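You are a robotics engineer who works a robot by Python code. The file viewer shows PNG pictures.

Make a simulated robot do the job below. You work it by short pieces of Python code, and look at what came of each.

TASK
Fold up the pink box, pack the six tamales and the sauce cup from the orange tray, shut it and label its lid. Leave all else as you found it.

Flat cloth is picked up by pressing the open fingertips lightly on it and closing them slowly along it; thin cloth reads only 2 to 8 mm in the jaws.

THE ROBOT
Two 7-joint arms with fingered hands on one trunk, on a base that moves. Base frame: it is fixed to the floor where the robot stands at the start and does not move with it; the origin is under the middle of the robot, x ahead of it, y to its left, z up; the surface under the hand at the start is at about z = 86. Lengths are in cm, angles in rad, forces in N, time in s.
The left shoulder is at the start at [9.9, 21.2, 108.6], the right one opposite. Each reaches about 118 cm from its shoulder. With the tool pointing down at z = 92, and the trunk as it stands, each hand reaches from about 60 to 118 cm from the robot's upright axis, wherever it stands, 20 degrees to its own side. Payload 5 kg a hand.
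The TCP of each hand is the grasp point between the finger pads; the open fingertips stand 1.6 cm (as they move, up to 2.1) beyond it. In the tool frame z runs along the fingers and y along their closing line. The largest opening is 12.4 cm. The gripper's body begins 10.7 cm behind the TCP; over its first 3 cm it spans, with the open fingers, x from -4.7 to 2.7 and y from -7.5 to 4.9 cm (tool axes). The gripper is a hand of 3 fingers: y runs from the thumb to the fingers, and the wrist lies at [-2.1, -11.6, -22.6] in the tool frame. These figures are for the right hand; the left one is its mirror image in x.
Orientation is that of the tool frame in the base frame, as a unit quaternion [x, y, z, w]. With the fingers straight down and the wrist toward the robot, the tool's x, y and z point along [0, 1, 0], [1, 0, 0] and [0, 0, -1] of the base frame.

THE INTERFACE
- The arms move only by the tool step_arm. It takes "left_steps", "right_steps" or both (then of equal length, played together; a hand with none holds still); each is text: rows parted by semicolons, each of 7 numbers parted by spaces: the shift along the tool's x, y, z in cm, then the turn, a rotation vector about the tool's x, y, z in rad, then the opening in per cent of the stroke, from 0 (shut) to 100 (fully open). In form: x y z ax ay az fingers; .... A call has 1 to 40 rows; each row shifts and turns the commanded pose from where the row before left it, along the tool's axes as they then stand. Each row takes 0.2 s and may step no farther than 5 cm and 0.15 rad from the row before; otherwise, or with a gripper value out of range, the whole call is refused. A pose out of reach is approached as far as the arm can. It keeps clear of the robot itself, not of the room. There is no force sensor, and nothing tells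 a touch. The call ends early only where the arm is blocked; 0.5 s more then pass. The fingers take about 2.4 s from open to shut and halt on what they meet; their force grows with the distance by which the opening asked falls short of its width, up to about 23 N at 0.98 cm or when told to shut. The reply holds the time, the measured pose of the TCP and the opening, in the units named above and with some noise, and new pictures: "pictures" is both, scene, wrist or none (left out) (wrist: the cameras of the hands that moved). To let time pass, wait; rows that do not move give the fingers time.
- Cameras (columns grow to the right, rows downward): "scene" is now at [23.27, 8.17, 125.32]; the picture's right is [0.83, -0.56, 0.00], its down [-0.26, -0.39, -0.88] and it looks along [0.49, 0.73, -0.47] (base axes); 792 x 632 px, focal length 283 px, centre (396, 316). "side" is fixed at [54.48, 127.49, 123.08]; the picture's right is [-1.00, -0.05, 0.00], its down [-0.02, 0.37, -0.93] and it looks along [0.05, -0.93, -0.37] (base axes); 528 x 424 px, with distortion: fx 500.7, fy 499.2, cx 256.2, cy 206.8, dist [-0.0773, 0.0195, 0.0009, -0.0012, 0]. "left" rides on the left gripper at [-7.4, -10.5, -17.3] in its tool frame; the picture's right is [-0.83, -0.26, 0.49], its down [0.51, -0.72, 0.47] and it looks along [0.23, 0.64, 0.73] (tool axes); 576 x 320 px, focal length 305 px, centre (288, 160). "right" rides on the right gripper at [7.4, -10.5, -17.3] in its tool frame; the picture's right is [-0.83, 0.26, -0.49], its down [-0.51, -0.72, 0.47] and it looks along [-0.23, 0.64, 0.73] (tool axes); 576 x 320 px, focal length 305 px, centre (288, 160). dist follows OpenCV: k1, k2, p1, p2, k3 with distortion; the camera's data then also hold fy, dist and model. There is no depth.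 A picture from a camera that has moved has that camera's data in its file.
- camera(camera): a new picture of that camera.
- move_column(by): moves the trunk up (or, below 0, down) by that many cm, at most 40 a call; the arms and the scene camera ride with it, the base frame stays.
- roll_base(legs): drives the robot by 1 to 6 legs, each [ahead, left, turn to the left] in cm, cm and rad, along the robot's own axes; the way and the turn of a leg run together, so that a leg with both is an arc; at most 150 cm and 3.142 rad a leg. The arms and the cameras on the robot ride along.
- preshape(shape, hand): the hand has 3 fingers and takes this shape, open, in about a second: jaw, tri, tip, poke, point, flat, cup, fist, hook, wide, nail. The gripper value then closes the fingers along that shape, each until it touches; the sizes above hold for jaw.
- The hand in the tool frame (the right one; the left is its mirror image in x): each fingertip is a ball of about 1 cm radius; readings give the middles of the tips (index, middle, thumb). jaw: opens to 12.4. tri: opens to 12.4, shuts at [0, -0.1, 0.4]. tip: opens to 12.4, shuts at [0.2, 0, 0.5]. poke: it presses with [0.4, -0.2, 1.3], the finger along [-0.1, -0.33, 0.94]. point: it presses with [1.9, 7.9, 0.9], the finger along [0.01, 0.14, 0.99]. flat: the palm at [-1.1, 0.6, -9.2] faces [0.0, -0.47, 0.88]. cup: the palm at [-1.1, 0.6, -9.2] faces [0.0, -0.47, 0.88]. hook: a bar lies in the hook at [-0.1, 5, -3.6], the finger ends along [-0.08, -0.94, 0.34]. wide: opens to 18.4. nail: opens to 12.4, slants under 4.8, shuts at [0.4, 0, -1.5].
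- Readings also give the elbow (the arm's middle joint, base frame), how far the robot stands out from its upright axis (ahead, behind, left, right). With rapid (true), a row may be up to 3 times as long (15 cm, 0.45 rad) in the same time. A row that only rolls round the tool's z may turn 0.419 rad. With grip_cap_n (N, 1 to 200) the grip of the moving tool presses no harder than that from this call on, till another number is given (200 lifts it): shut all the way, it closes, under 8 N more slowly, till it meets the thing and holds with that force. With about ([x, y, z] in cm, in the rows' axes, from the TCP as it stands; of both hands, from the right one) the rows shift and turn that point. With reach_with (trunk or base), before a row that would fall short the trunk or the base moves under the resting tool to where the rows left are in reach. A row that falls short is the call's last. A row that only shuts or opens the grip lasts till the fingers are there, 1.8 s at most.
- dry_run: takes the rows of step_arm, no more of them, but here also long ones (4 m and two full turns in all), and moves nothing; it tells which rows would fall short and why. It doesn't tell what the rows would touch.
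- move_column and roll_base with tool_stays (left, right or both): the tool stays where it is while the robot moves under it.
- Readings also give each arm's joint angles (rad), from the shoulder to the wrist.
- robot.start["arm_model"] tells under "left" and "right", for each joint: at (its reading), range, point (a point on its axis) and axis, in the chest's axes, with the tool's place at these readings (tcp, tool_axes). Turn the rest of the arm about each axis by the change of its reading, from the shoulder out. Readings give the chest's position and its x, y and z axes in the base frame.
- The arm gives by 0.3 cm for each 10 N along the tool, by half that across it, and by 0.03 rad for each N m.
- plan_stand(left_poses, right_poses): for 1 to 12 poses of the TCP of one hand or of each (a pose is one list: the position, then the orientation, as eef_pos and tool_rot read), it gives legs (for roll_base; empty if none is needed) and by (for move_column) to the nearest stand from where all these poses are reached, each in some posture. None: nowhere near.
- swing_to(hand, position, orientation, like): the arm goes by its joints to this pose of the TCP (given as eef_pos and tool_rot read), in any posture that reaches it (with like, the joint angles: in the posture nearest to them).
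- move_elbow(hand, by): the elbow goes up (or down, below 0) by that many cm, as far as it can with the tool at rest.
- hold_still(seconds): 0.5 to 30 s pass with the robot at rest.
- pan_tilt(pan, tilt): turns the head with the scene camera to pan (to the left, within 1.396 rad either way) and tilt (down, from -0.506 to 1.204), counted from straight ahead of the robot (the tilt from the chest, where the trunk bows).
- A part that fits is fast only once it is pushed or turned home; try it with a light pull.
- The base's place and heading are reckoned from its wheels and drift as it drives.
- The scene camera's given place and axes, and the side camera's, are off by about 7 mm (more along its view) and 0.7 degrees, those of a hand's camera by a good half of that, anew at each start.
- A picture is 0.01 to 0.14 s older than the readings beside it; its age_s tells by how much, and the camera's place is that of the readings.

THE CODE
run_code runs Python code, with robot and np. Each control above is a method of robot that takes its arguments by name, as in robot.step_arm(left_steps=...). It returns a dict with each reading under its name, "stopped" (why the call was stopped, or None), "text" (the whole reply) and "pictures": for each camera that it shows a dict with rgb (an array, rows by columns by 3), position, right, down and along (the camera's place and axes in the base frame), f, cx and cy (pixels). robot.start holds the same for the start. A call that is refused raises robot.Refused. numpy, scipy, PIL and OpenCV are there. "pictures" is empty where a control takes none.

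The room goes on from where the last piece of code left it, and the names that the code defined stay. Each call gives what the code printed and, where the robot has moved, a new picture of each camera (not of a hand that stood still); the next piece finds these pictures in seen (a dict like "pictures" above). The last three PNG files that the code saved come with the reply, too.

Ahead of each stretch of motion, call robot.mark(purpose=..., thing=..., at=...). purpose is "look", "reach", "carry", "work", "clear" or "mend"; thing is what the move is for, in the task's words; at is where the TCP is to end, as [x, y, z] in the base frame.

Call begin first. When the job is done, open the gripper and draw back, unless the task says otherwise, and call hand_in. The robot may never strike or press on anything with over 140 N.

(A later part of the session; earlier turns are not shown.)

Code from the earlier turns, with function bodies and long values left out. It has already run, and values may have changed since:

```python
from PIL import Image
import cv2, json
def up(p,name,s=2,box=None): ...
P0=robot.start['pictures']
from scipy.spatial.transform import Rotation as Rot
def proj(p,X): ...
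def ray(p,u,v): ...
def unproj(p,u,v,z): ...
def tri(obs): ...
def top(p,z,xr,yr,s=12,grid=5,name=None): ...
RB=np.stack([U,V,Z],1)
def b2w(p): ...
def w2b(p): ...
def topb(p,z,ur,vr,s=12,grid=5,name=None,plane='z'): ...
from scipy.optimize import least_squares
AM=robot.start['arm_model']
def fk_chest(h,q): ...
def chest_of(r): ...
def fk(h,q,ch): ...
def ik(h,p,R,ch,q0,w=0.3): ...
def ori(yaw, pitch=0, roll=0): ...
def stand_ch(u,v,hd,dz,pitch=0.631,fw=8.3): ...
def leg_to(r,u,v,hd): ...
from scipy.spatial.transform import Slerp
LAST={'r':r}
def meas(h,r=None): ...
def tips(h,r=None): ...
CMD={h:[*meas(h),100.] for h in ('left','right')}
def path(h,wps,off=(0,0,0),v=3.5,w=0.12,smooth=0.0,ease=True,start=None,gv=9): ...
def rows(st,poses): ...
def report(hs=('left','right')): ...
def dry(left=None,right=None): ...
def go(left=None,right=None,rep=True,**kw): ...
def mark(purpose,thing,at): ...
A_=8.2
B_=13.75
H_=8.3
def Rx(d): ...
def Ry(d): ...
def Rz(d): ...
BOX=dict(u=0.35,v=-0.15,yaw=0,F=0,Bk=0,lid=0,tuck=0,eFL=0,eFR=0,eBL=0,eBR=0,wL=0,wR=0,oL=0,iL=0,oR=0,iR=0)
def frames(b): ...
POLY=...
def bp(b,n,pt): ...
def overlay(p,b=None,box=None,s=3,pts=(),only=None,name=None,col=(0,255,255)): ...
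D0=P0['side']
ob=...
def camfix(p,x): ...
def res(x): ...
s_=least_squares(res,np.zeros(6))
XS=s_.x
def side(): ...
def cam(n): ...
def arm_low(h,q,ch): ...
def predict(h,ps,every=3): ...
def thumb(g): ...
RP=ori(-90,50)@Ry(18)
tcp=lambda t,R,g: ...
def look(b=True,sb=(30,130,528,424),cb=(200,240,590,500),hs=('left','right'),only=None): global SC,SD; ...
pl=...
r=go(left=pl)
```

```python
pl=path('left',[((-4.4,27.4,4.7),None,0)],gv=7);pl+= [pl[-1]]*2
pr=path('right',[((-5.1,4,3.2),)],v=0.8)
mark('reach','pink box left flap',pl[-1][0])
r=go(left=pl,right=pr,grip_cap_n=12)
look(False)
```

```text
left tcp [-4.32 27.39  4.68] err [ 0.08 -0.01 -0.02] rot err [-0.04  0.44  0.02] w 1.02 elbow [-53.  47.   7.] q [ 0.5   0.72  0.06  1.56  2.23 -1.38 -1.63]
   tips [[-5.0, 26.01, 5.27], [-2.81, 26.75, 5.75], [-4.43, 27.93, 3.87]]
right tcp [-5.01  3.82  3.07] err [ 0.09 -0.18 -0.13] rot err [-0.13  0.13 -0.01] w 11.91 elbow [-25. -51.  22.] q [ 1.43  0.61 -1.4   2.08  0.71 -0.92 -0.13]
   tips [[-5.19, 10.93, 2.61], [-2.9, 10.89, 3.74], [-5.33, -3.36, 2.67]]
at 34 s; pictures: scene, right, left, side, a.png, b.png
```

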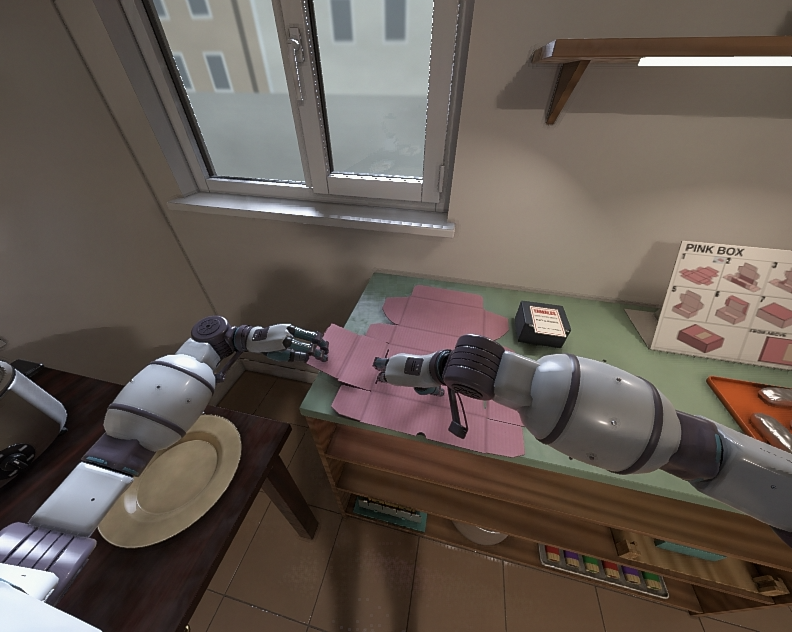

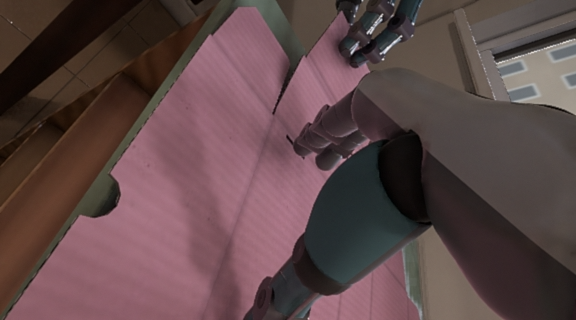

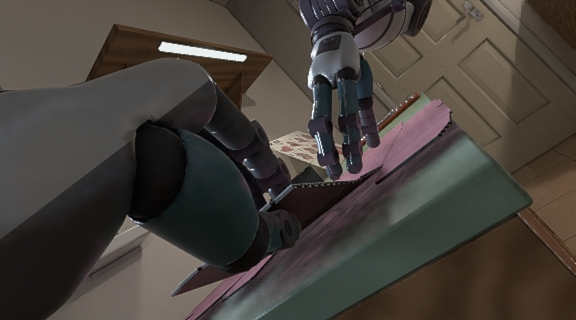

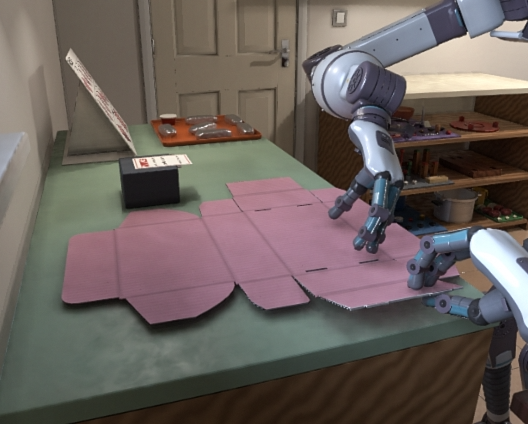

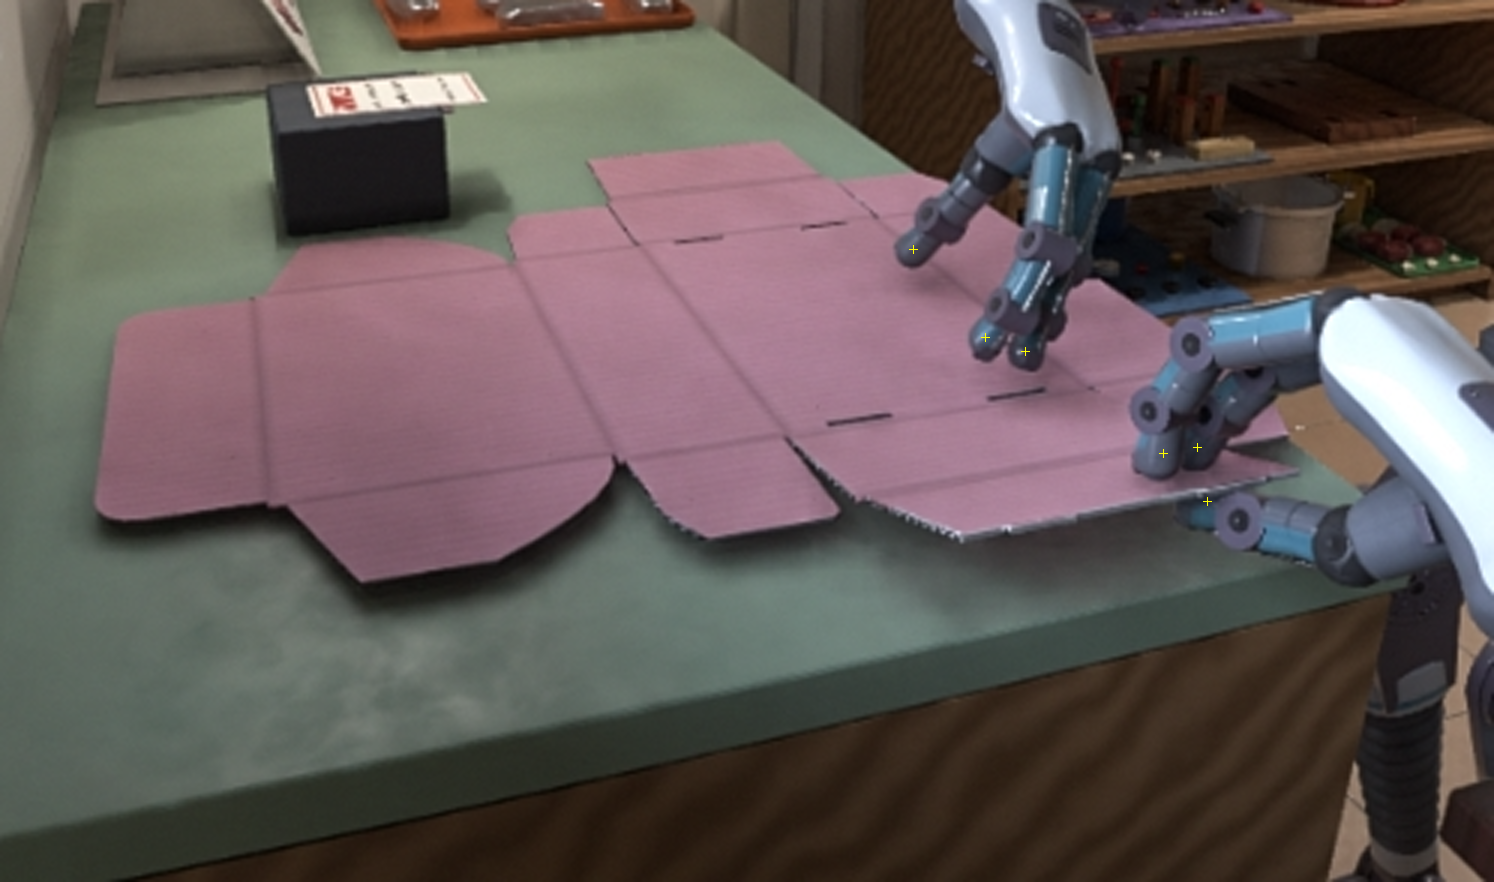

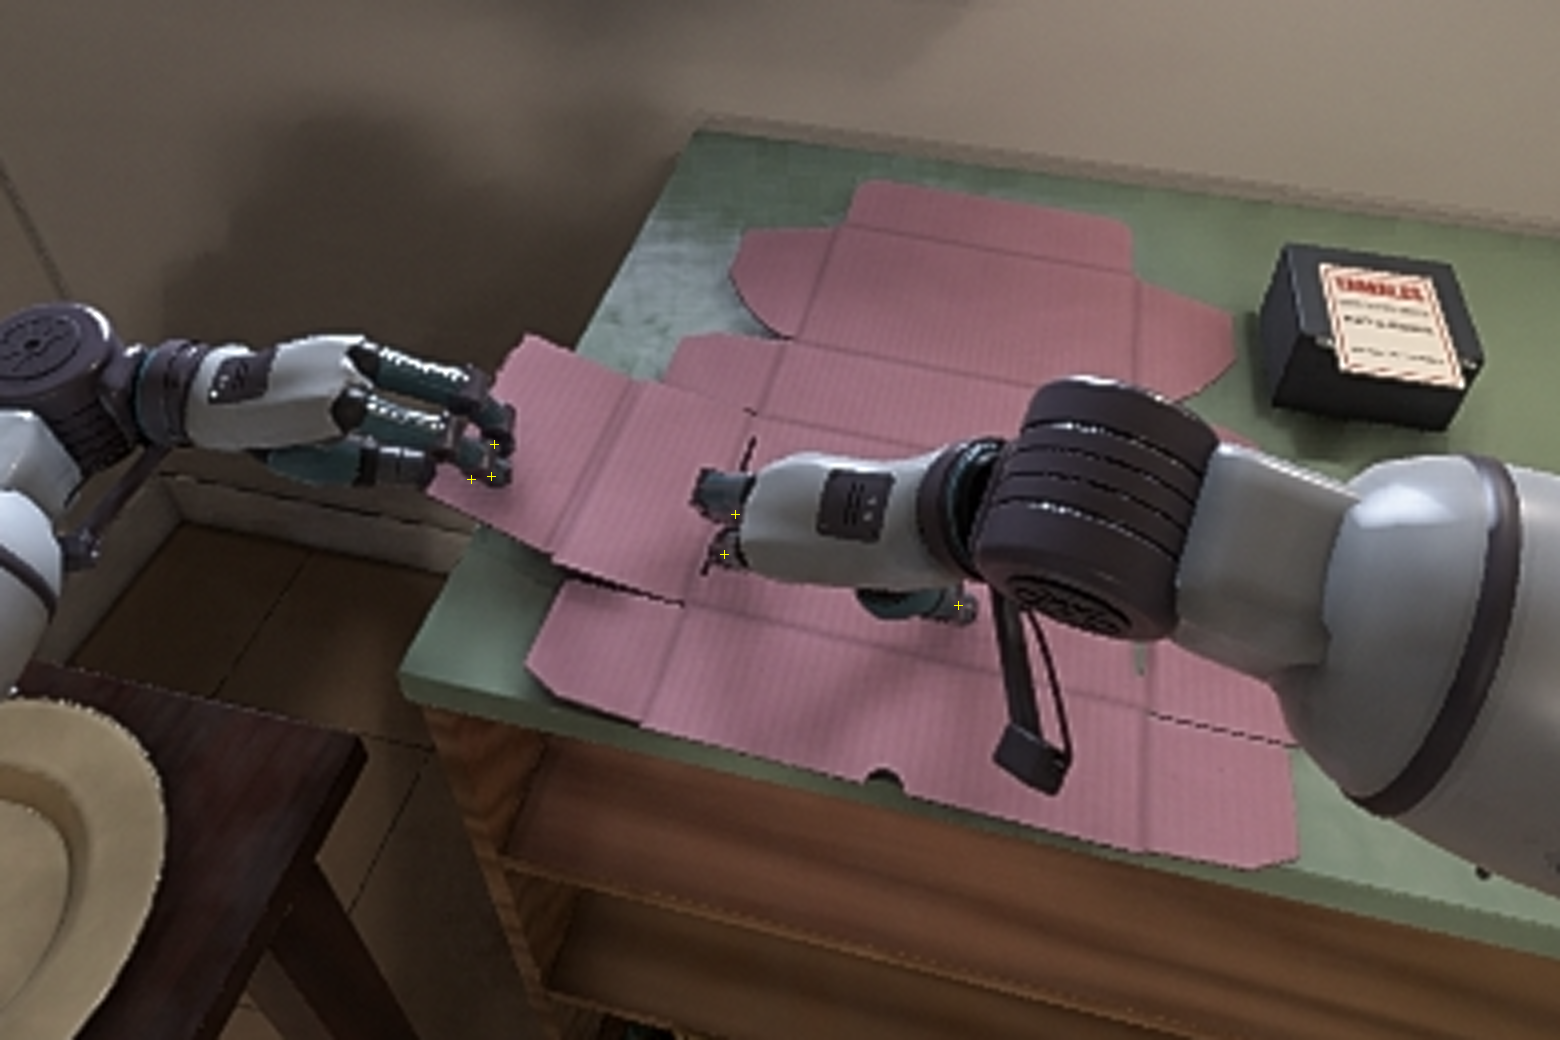

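```python
pl=path('left',[((-14.7,46.0,4.1),)],v=2.0)
pr=path('right',[((-12.6,16.5,3.3),)],v=14.57/21.26*2.0)
print(len(pl),len(pr));predict('left',pl,6)
mark('carry','pink box',pl[-1][0])
r=go(left=pl,right=pr)
BOX.update(u=-9.65,v=17.9,oL=12,iL=12)
look(True,sb=(130,130,528,424),cb=(150,260,520,520))
```

```text
13 13
0 [-4.7 28.   4.7] [ 0.49  0.72  0.07  1.56  2.23 -1.39 -1.64] e 0.00 m 0.62 bulb,elb,wr [-24.  52.   8.] [-54.  47.   7.] [-10.  52.  10.]
6 [-10.   37.5   4.4] [ 0.38  0.8   0.21  1.49  2.33 -1.53 -1.71] e 0.00 m 0.48 bulb,elb,wr [-29.  59.   9.] [-58.  50.   9.] [-15.  62.  10.]
12 [-14.7  46.    4.1] [ 0.3   0.86  0.31  1.37  2.39 -1.68 -1.77] e 0.00 m 0.33 bulb,elb,wr [-33.  65.   9.] [-60.  52.  12.] [-20.  70.   9.]
left tcp [-14.53  45.86   4.16] err [ 0.17 -0.14  0.06] rot err [-0.12  0.28  0.23] w 0.75 elbow [-60.  52.  12.] q [ 0.3   0.86  0.31  1.37  2.39 -1.67 -1.77]
   tips [[-15.16, 44.58, 4.65], [-13.02, 45.25, 4.96], [-14.55, 46.2, 3.27]]
right tcp [-12.51  16.46   3.03] err [ 0.09 -0.04 -0.27] rot err [-0.35  0.31  0.03] w 11.9 elbow [-22. -39.  16.] q [ 1.37  0.34 -1.43  2.08  0.51 -1.13  0.04]
   tips [[-12.7, 23.57, 2.55], [-10.4, 23.53, 3.67], [-12.83, 9.28, 2.66]]
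at 37 s; pictures: scene, right, left, side, a.png, b.png
```

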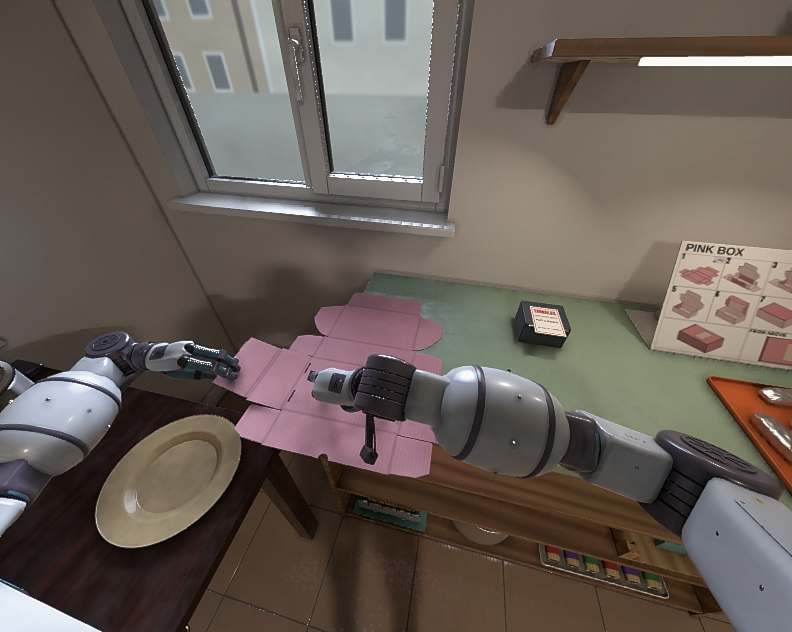

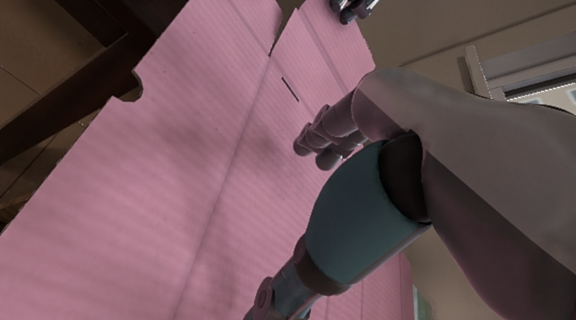

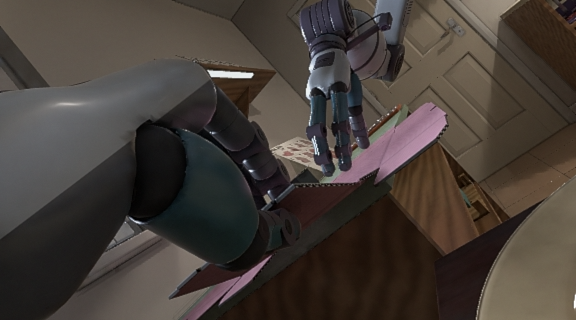

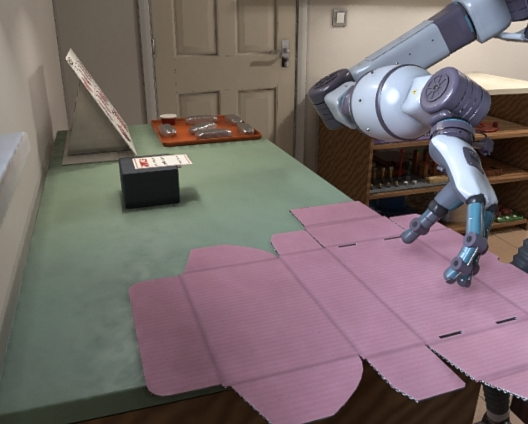

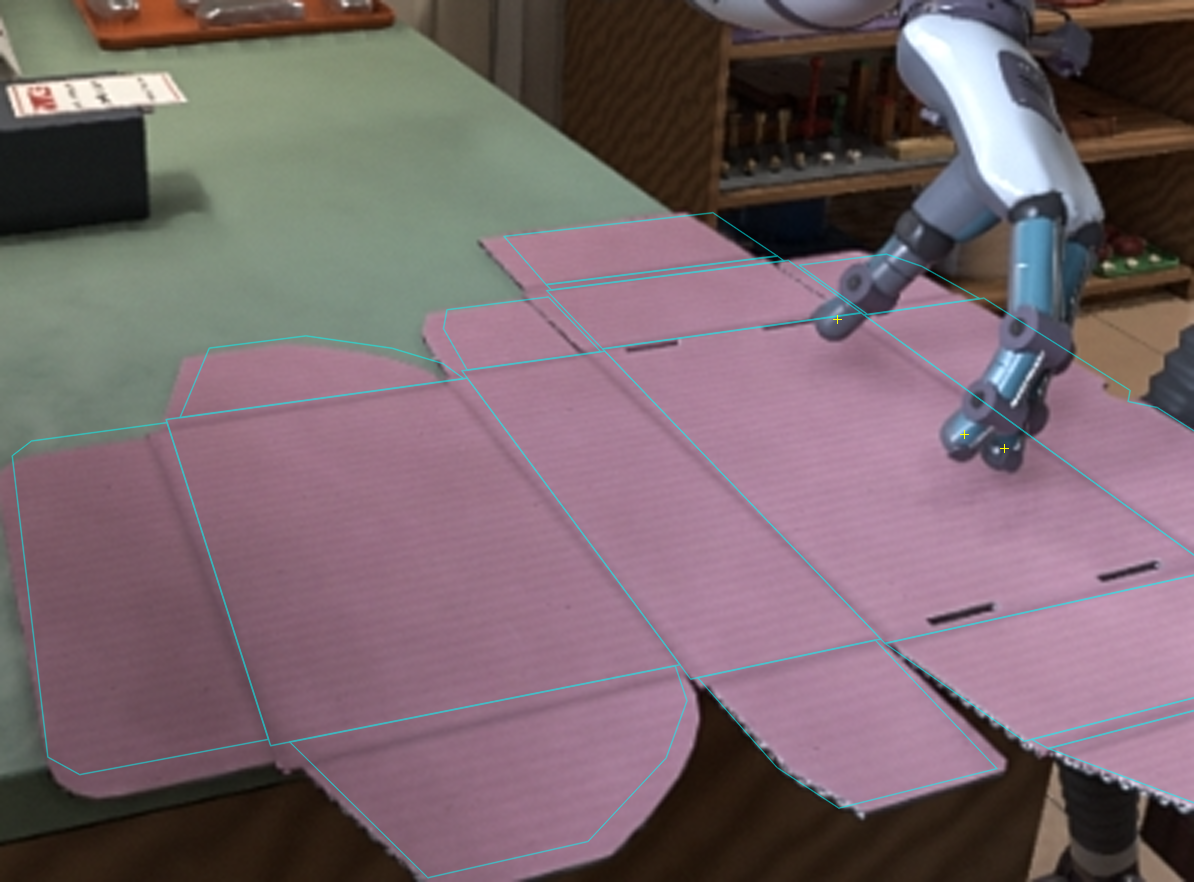

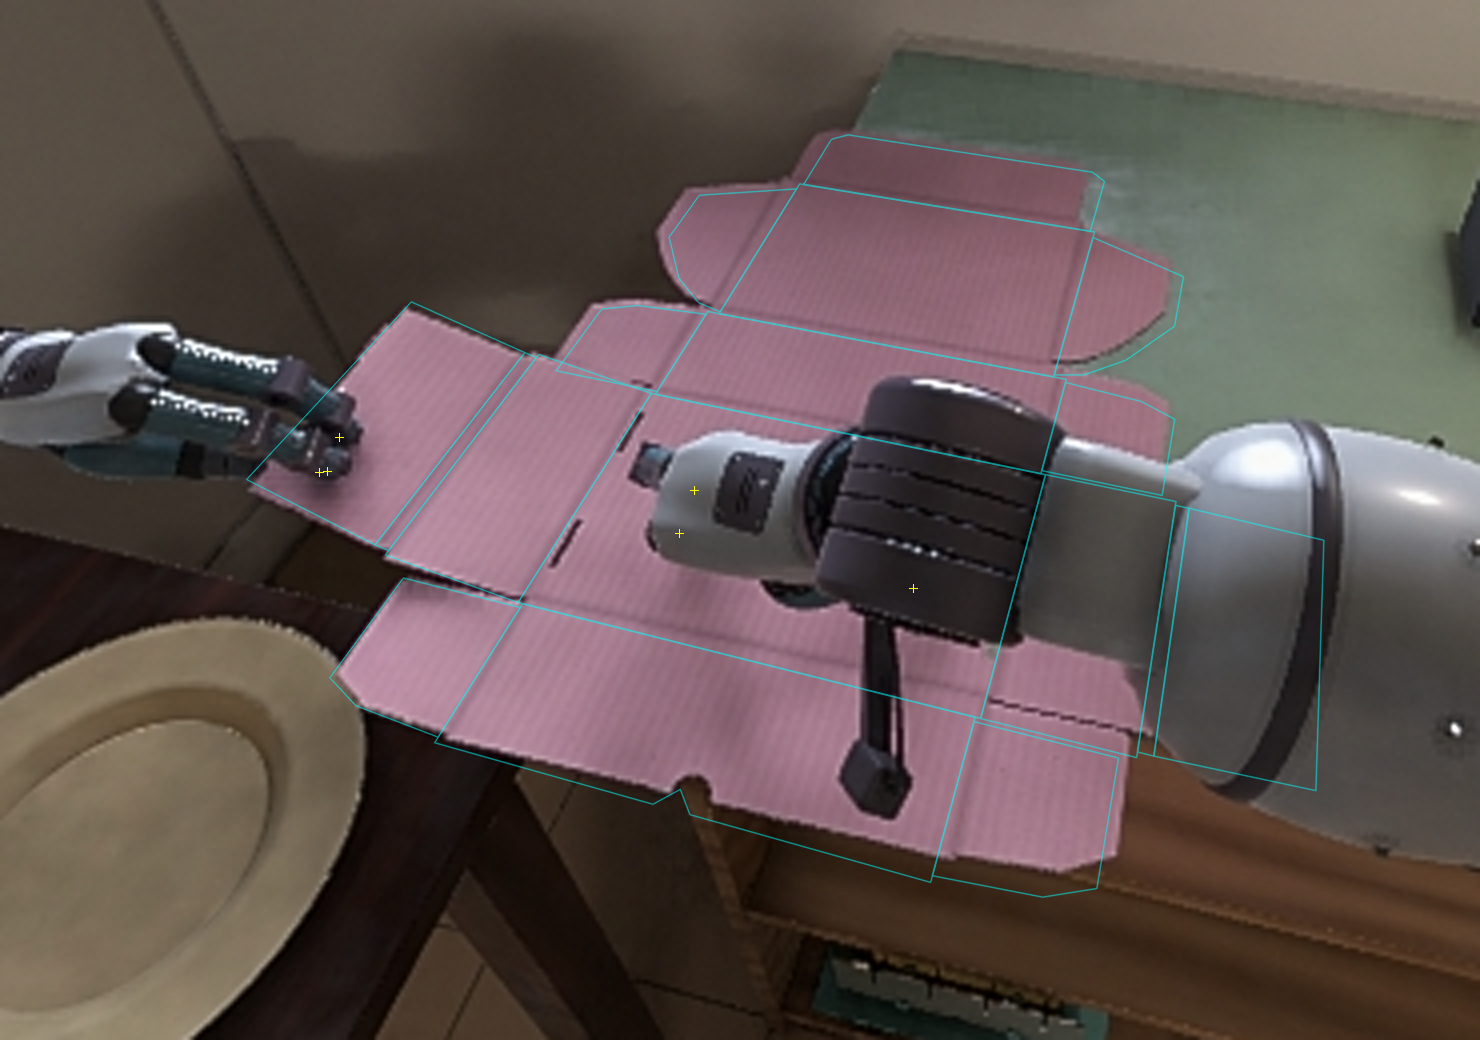

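```python
pl=path('left',[((-16.0,46.0,3.8),Rz(-2)@RP)],v=0.8)
pr=path('right',[((-12.6,16.3,2.6),)],v=0.4)
mark('carry','pink box',pl[-1][0])
r=go(left=pl,right=pr,rep=False)
mark('work','pink box floor',(-12.6,16.3,1.5))
r=go(right=path('right',[((-12.6,16.3,1.5),)],v=0.5))
SD=cam('side');SC=cam('scene')
Image.fromarray(np.hstack([topb(SC,0.25,(-30,35),(-16,50),s=13),topb(SD,0.25,(-30,35),(-16,50),s=13)])).save('a.png')
```

```text
right tcp [-12.77  16.17   1.69] err [-0.17 -0.13  0.19] rot err [-0.61  0.11 -0.02] w 11.62 elbow [-23. -39.  16.] q [ 1.36  0.35 -1.44  2.07  0.49 -1.11  0.05]
   tips [[-12.95, 23.28, 1.17], [-10.65, 23.24, 2.3], [-12.99, 8.98, 1.3]]
at 40 s; pictures: scene, right, left, side, a.png
```

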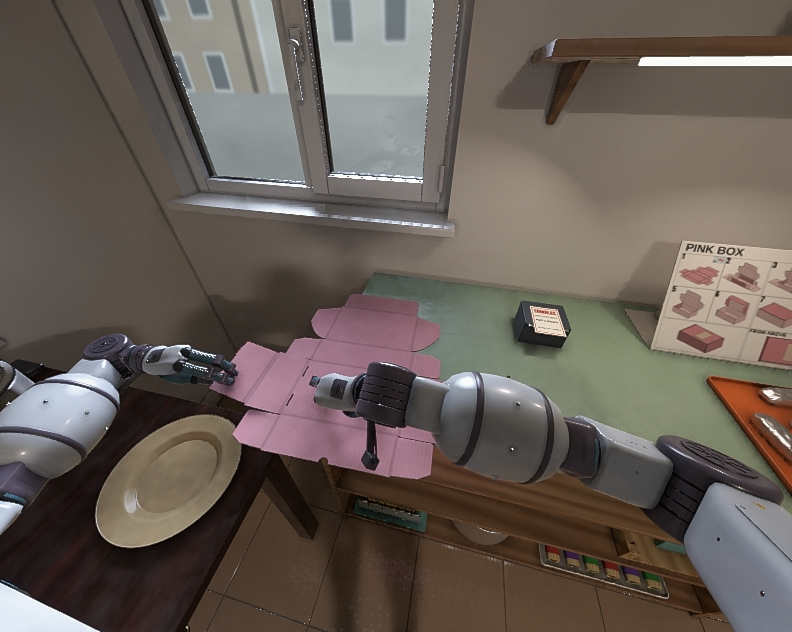

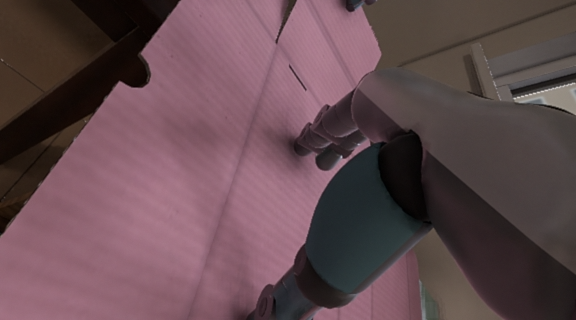

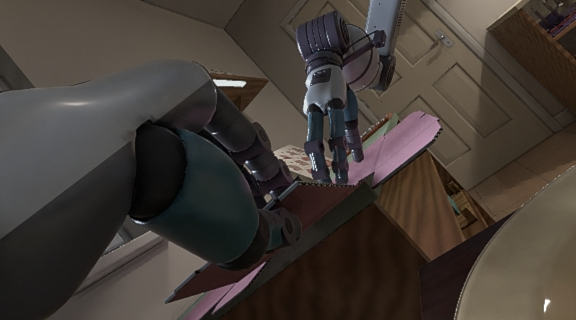

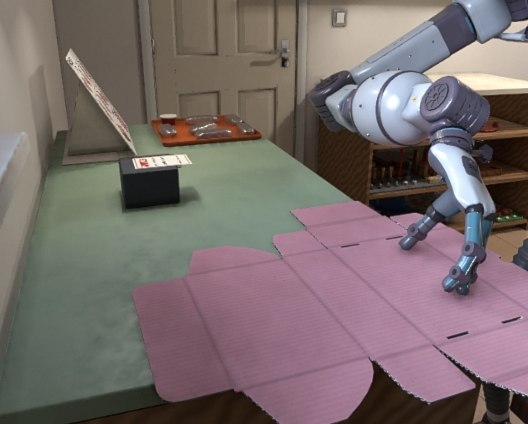

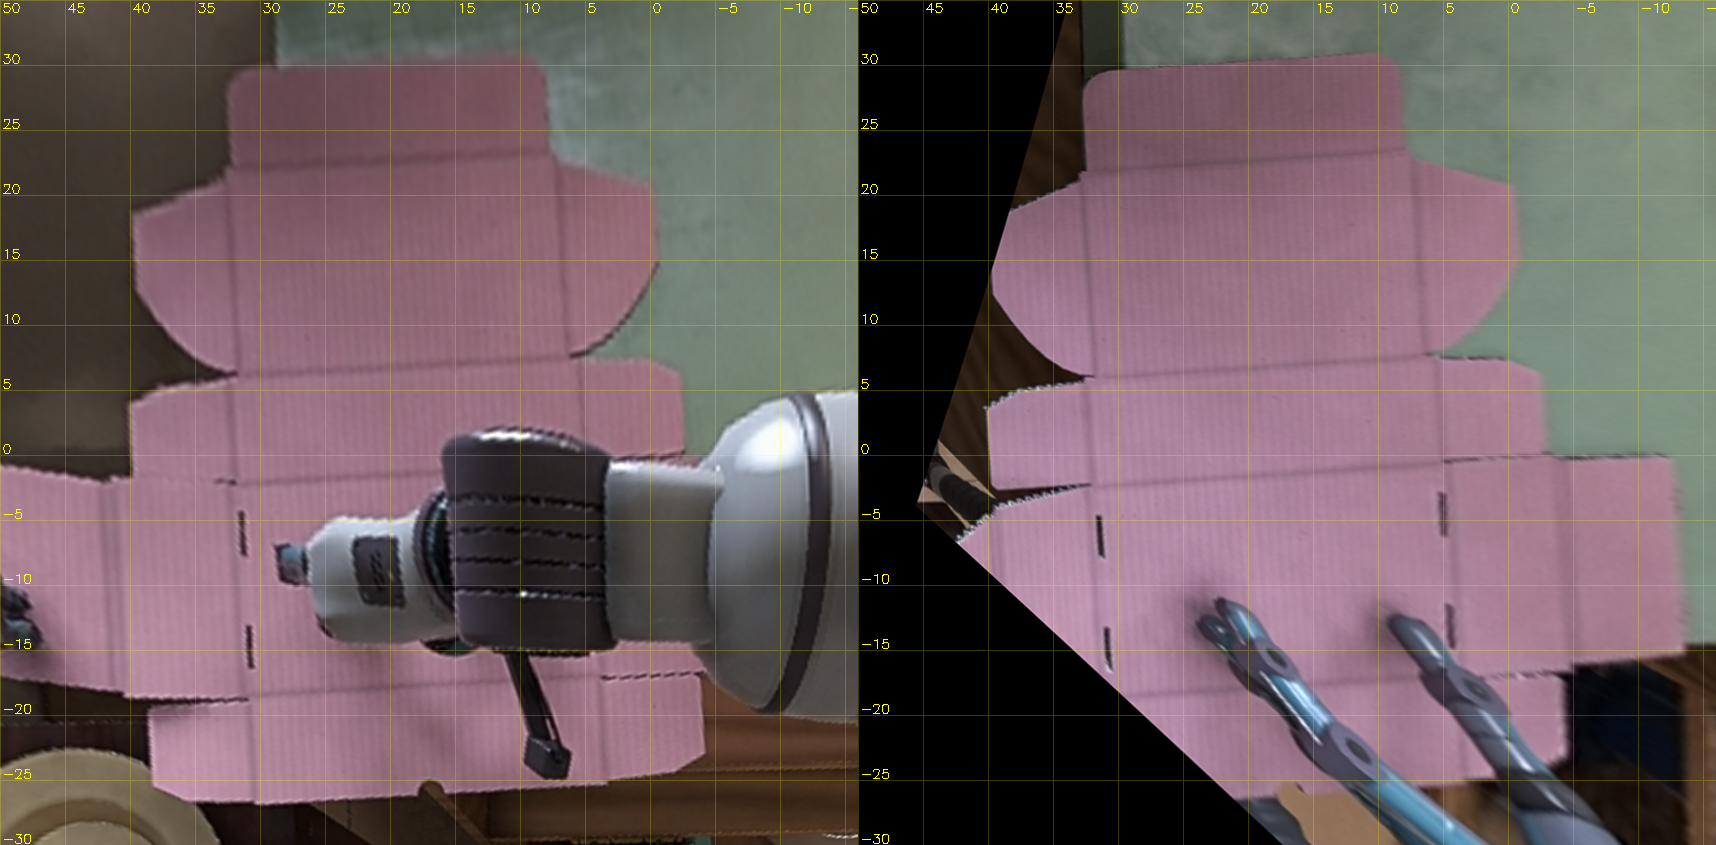

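```python
BOX.update(u=-9.55,v=17.85,yaw=3.3)
def L(p): return np.array([BOX['u'],BOX['v'],0])+Rz(BOX['yaw'])@np.array(p,float)
def LR(R): return Rz(BOX['yaw'])@R
def unL(p): return (np.array(p,float)-np.array([BOX['u'],BOX['v'],0]))@Rz(BOX['yaw'])
def frame(z,y):
    z=np.array(z,float);z/=np.linalg.norm(z);y=np.array(y,float);y=y-z*(y@z);y/=np.linalg.norm(y);return np.stack([np.cross(y,z),y,z],1)
def jawtips(h,g):
    s=1 if h=='right' else -1;y=1.0+6.15*g/100
    return np.array([[s*0.82,y,0.5],[-s*1.55,y,0.5],[0,-y-0.1,0.4]])
def backpose(th,g=60,gap=0,vv=14.0):
    psi=np.radians(np.interp(th,[0,120],[55,-5]));t=np.radians(th)
    R=Ry(np.degrees(psi))@Rz(12)@frame((0,-1,0),(1,0,0))
    e=np.array([np.cos(t),0,np.sin(t)]);n=np.array([-np.sin(t),0,np.cos(t)])
    f=jawtips('left',g)[:2]@R.T
    p=np.array([A_,0,0.15])+e*(12.3-(f@e).mean())+n*(-1.15-gap-(f@n).max())+np.array([0,vv-f[:,1].mean(),0])
    return L(p),LR(R),g
p0=CMD['left'][0]
pa=backpose(0,gap=1.3,vv=24.0);pb=backpose(0,gap=1.3)
print(pa[0],pb[0])
Rm=Slerp([0,1],Rot.from_matrix([CMD['left'][1],pa[1]]))
rel=path('left',[(p0+[0,0.6,-0.3],None,45)],gv=12)
pl=rel+path('left',[(p0+[0.3,7.5,0.5],None,60),((-3,55,4),Rm(0.45).as_matrix()),((6.5,49,2.6),Rm(0.88).as_matrix()),pa,pb],smooth=0.8,v=3.2,w=0.135,start=rel[-1])
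arc=path('left',[backpose(t) for t in range(0,121,5)],v=2.0,start=list(pb))
predict('left',pl+arc,4)
```

```text
[ 7.17 42.37  1.07] [ 7.75 32.38  1.07]
0 [-16.   46.1   3.8] [ 0.29  0.86  0.31  1.37  2.39 -1.71 -1.78] e 0.00 m 0.29 bulb,elb,wr [-33.  66.   9.] [-60.  53.  12.] [-20.  71.   9.]
4 [-16.   46.5   3.5] [ 0.3   0.86  0.31  1.35  2.39 -1.72 -1.79] e 0.00 m 0.28 bulb,elb,wr [-33.  66.   9.] [-60.  53.  12.] [-20.  71.   9.]
8 [-15.4  52.2   4.1] [ 0.39  0.91  0.28  1.18  2.4  -1.83 -1.83] e 0.00 m 0.17 bulb,elb,wr [-32.  70.  10.] [-57.  54.  14.] [-19.  77.   9.]
12 [-10.5  54.1   4.2] [ 0.51  0.94  0.15  1.05  2.43 -1.68 -1.41] e 0.00 m 0.33 bulb,elb,wr [-29.  72.  10.] [-54.  55.  15.] [-17.  78.   8.]
16 [-5.  54.8  4. ] [ 0.59  0.96  0.02  0.99  2.42 -1.47 -0.96] e 0.00 m 0.44 bulb,elb,wr [-27.  71.  10.] [-52.  55.  16.] [-15.  78.   8.]
20 [-0.3 53.3  3.6] [ 0.62  1.01 -0.12  1.05  2.38 -1.23 -0.44] e 0.00 m 0.48 bulb,elb,wr [-25.  70.  12.] [-51.  56.  18.] [-12.  75.   9.]
24 [ 4.  50.6  3. ] [ 0.71  1.08 -0.33  1.13  2.29 -1.05  0.16] e 0.00 m 0.57 bulb,elb,wr [-22.  67.  14.] [-50.  57.  21.] [-9. 71. 11.]
28 [ 6.9 44.6  1.6] [ 0.83  1.12 -0.56  1.26  2.13 -0.96  0.84] e 0.00 m 0.73 bulb,elb,wr [-19.  63.  16.] [-48.  58.  23.] [-5. 64. 13.]
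32 [ 7.7 33.5  1.1] [ 0.87  1.1  -0.67  1.47  1.98 -0.82  1.18] e 0.00 m 0.88 bulb,elb,wr [-18.  55.  16.] [-47.  57.  23.] [-4. 52. 13.]
36 [ 7.4 32.4  5. ] [ 0.83  1.15 -0.63  1.57  2.   -0.72  1.15] e 0.00 m 0.87 bulb,elb,wr [-19.  55.  18.] [-49.  58.  24.] [-6. 51. 16.]
40 [ 3.1 32.1 11.2] [ 0.5   1.23 -0.34  1.76  2.19 -0.48  0.82] e 0.00 m 0.68 bulb,elb,wr [-26.  55.  20.] [-55.  60.  26.] [-13.  51.  18.]
44 [-4.1 31.7 13.7] [ 0.07  1.02  0.15  1.91  2.25 -0.48  0.43] e 0.00 m 0.60 bulb,elb,wr [-35.  53.  15.] [-65.  57.  18.] [-21.  50.  15.]
48 [-11.   31.3  11.9] [-0.01  0.68  0.35  1.94  2.29 -0.68  0.04] e 0.00 m 0.57 bulb,elb,wr [-42.  50.   8.] [-72.  47.   8.] [-28.  50.   9.]
49 [-11.6  31.3  11.6] [-0.02  0.65  0.36  1.94  2.3  -0.7  -0.  ] e 0.00 m 0.57 bulb,elb,wr [-42.  49.   7.] [-72.  46.   7.] [-28.  50.   8.]
at 40 s; pictures: none, as the robot has not moved
```

```python
mark('reach','pink box back wall and lid',pb[0])
r=go(left=pl)
BOX.update(oL=0,iL=0)
look(True,sb=(130,130,528,424),cb=(150,260,520,520))
```

```text
left tcp [ 8.04 32.22  1.06] err [ 0.29 -0.16 -0.01] rot err [ 0.3   0.08 -0.31] w 7.18 elbow [-47.  57.  23.] q [ 0.9   1.1  -0.72  1.48  1.98 -0.79  1.2 ]
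   tips [[11.39, 32.91, -2.15], [9.34, 32.86, -3.68], [5.5, 30.68, 4.81]]
at 49 s; pictures: scene, right, left, side, a.png, b.png
```

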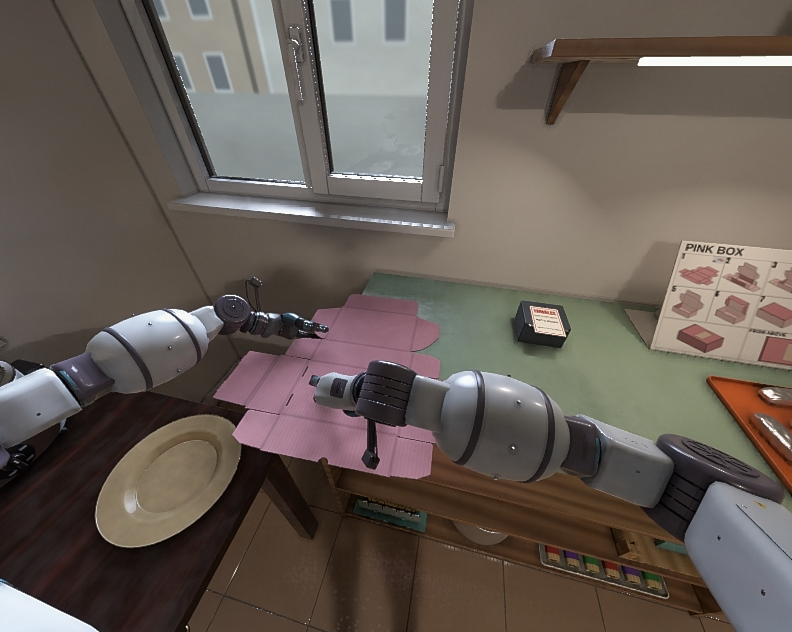

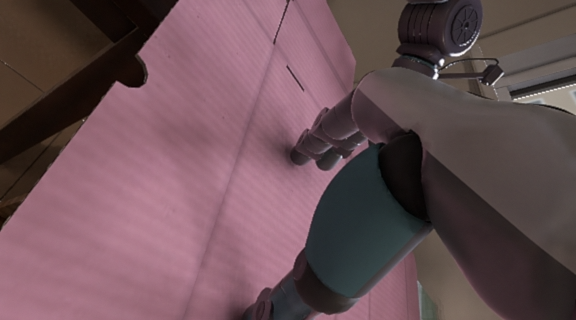

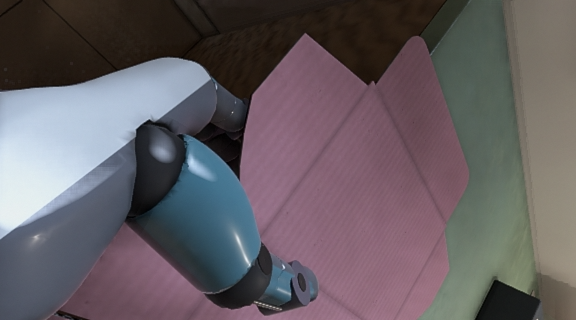

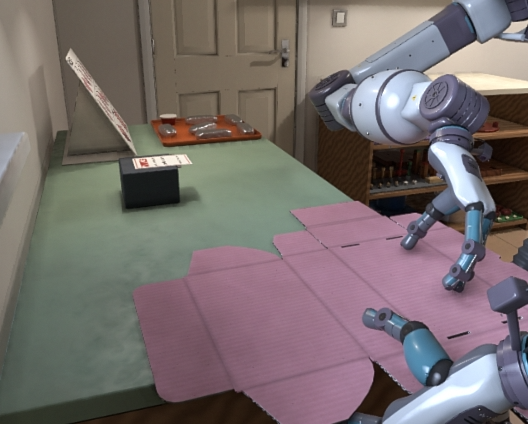

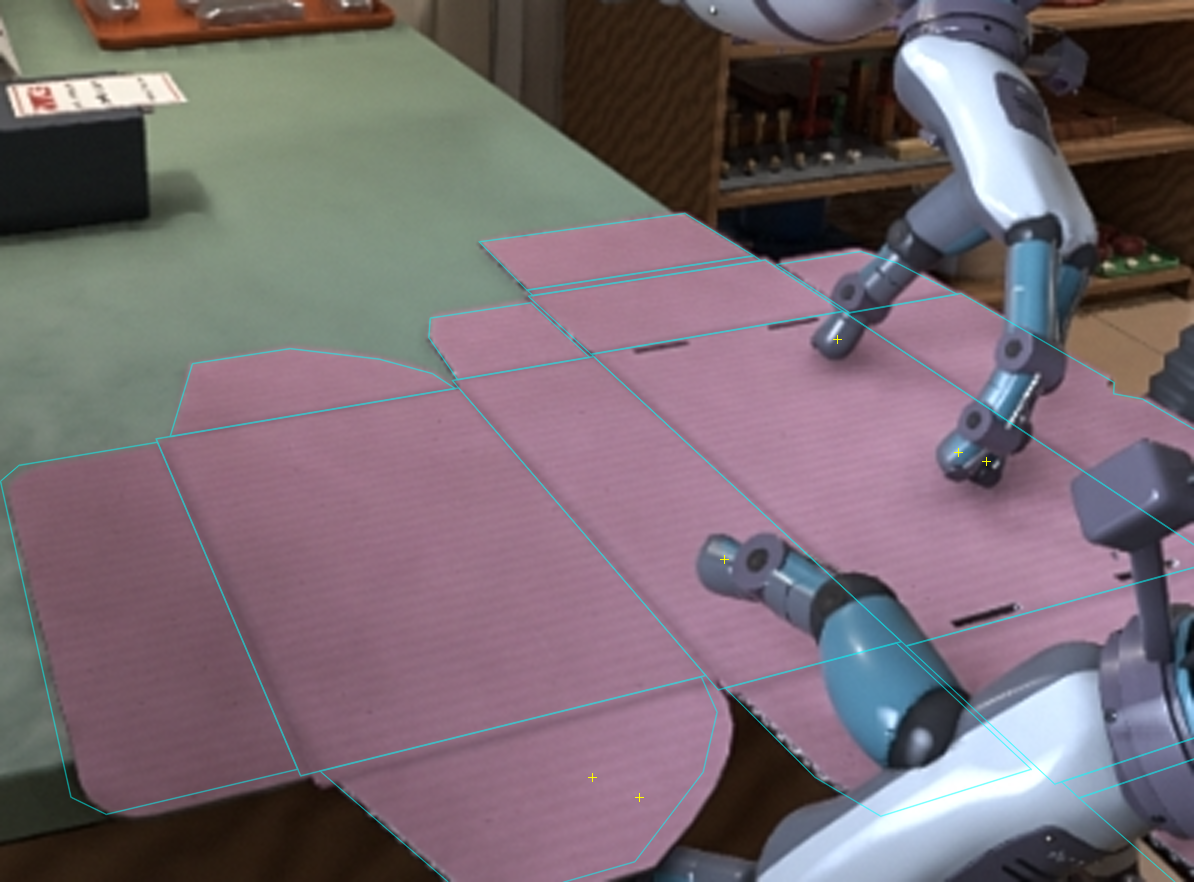

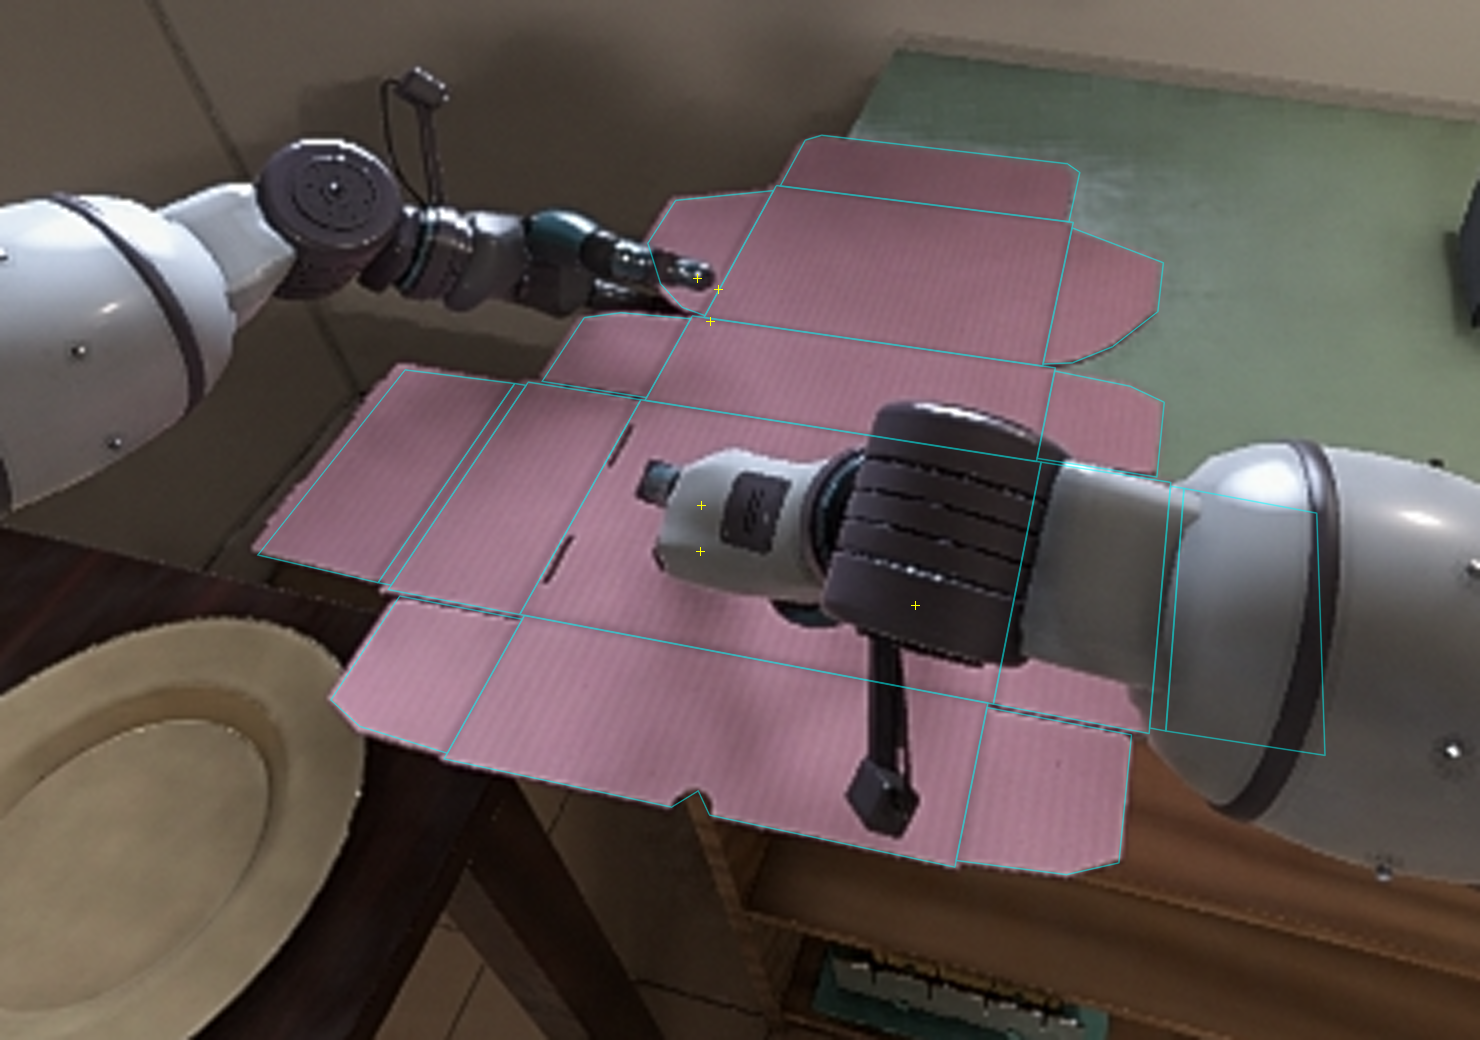

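```python
report(('right',));print(LAST['r']['right_fingertips'])
arc=path('left',[backpose(t) for t in range(0,61,5)],v=2.0)
mark('work','pink box back wall',backpose(115)[0])
r=go(left=arc);report(('right',))
BOX.update(Bk=60)
look(True,sb=(130,60,528,424),cb=(150,230,520,520))
```

```text
right tcp [-12.67  16.07   1.88] err [-0.07 -0.23  0.38] rot err [-0.48  0.19  0.01] w 11.02 elbow [-22. -40.  16.] q [ 1.36  0.35 -1.44  2.07  0.49 -1.11  0.04]
   tips [[-12.79, 22.43, 1.24], [-10.55, 23.14, 2.5], [-13.08, 9.09, 1.36]]
[[0.87, 6.31, 0.54], [-1.64, 7.21, 0.48], [0.1, -7.01, 0.23]]
left tcp [ 1.09 31.97 12.26] err [ 0.1  -0.03 -0.23] rot err [ 0.27 -0.19  0.05] w 7.45 elbow [-58.  61.  26.] q [ 0.36  1.24 -0.22  1.82  2.33 -0.41  0.62]
   tips [[5.59, 32.72, 11.09], [4.6, 32.73, 8.84], [-2.97, 30.33, 14.18]]
right tcp [-12.65  16.2    2.12] err [-0.05 -0.1   0.62] rot err [0.   0.21 0.02] w 11.07 elbow [-22. -39.  16.] q [ 1.36  0.35 -1.44  2.08  0.49 -1.11  0.05]
   tips [[-12.65, 22.49, 1.5], [-10.54, 23.27, 2.8], [-13.07, 9.22, 1.54]]
at 52 s; pictures: scene, left, side, a.png, b.png
```

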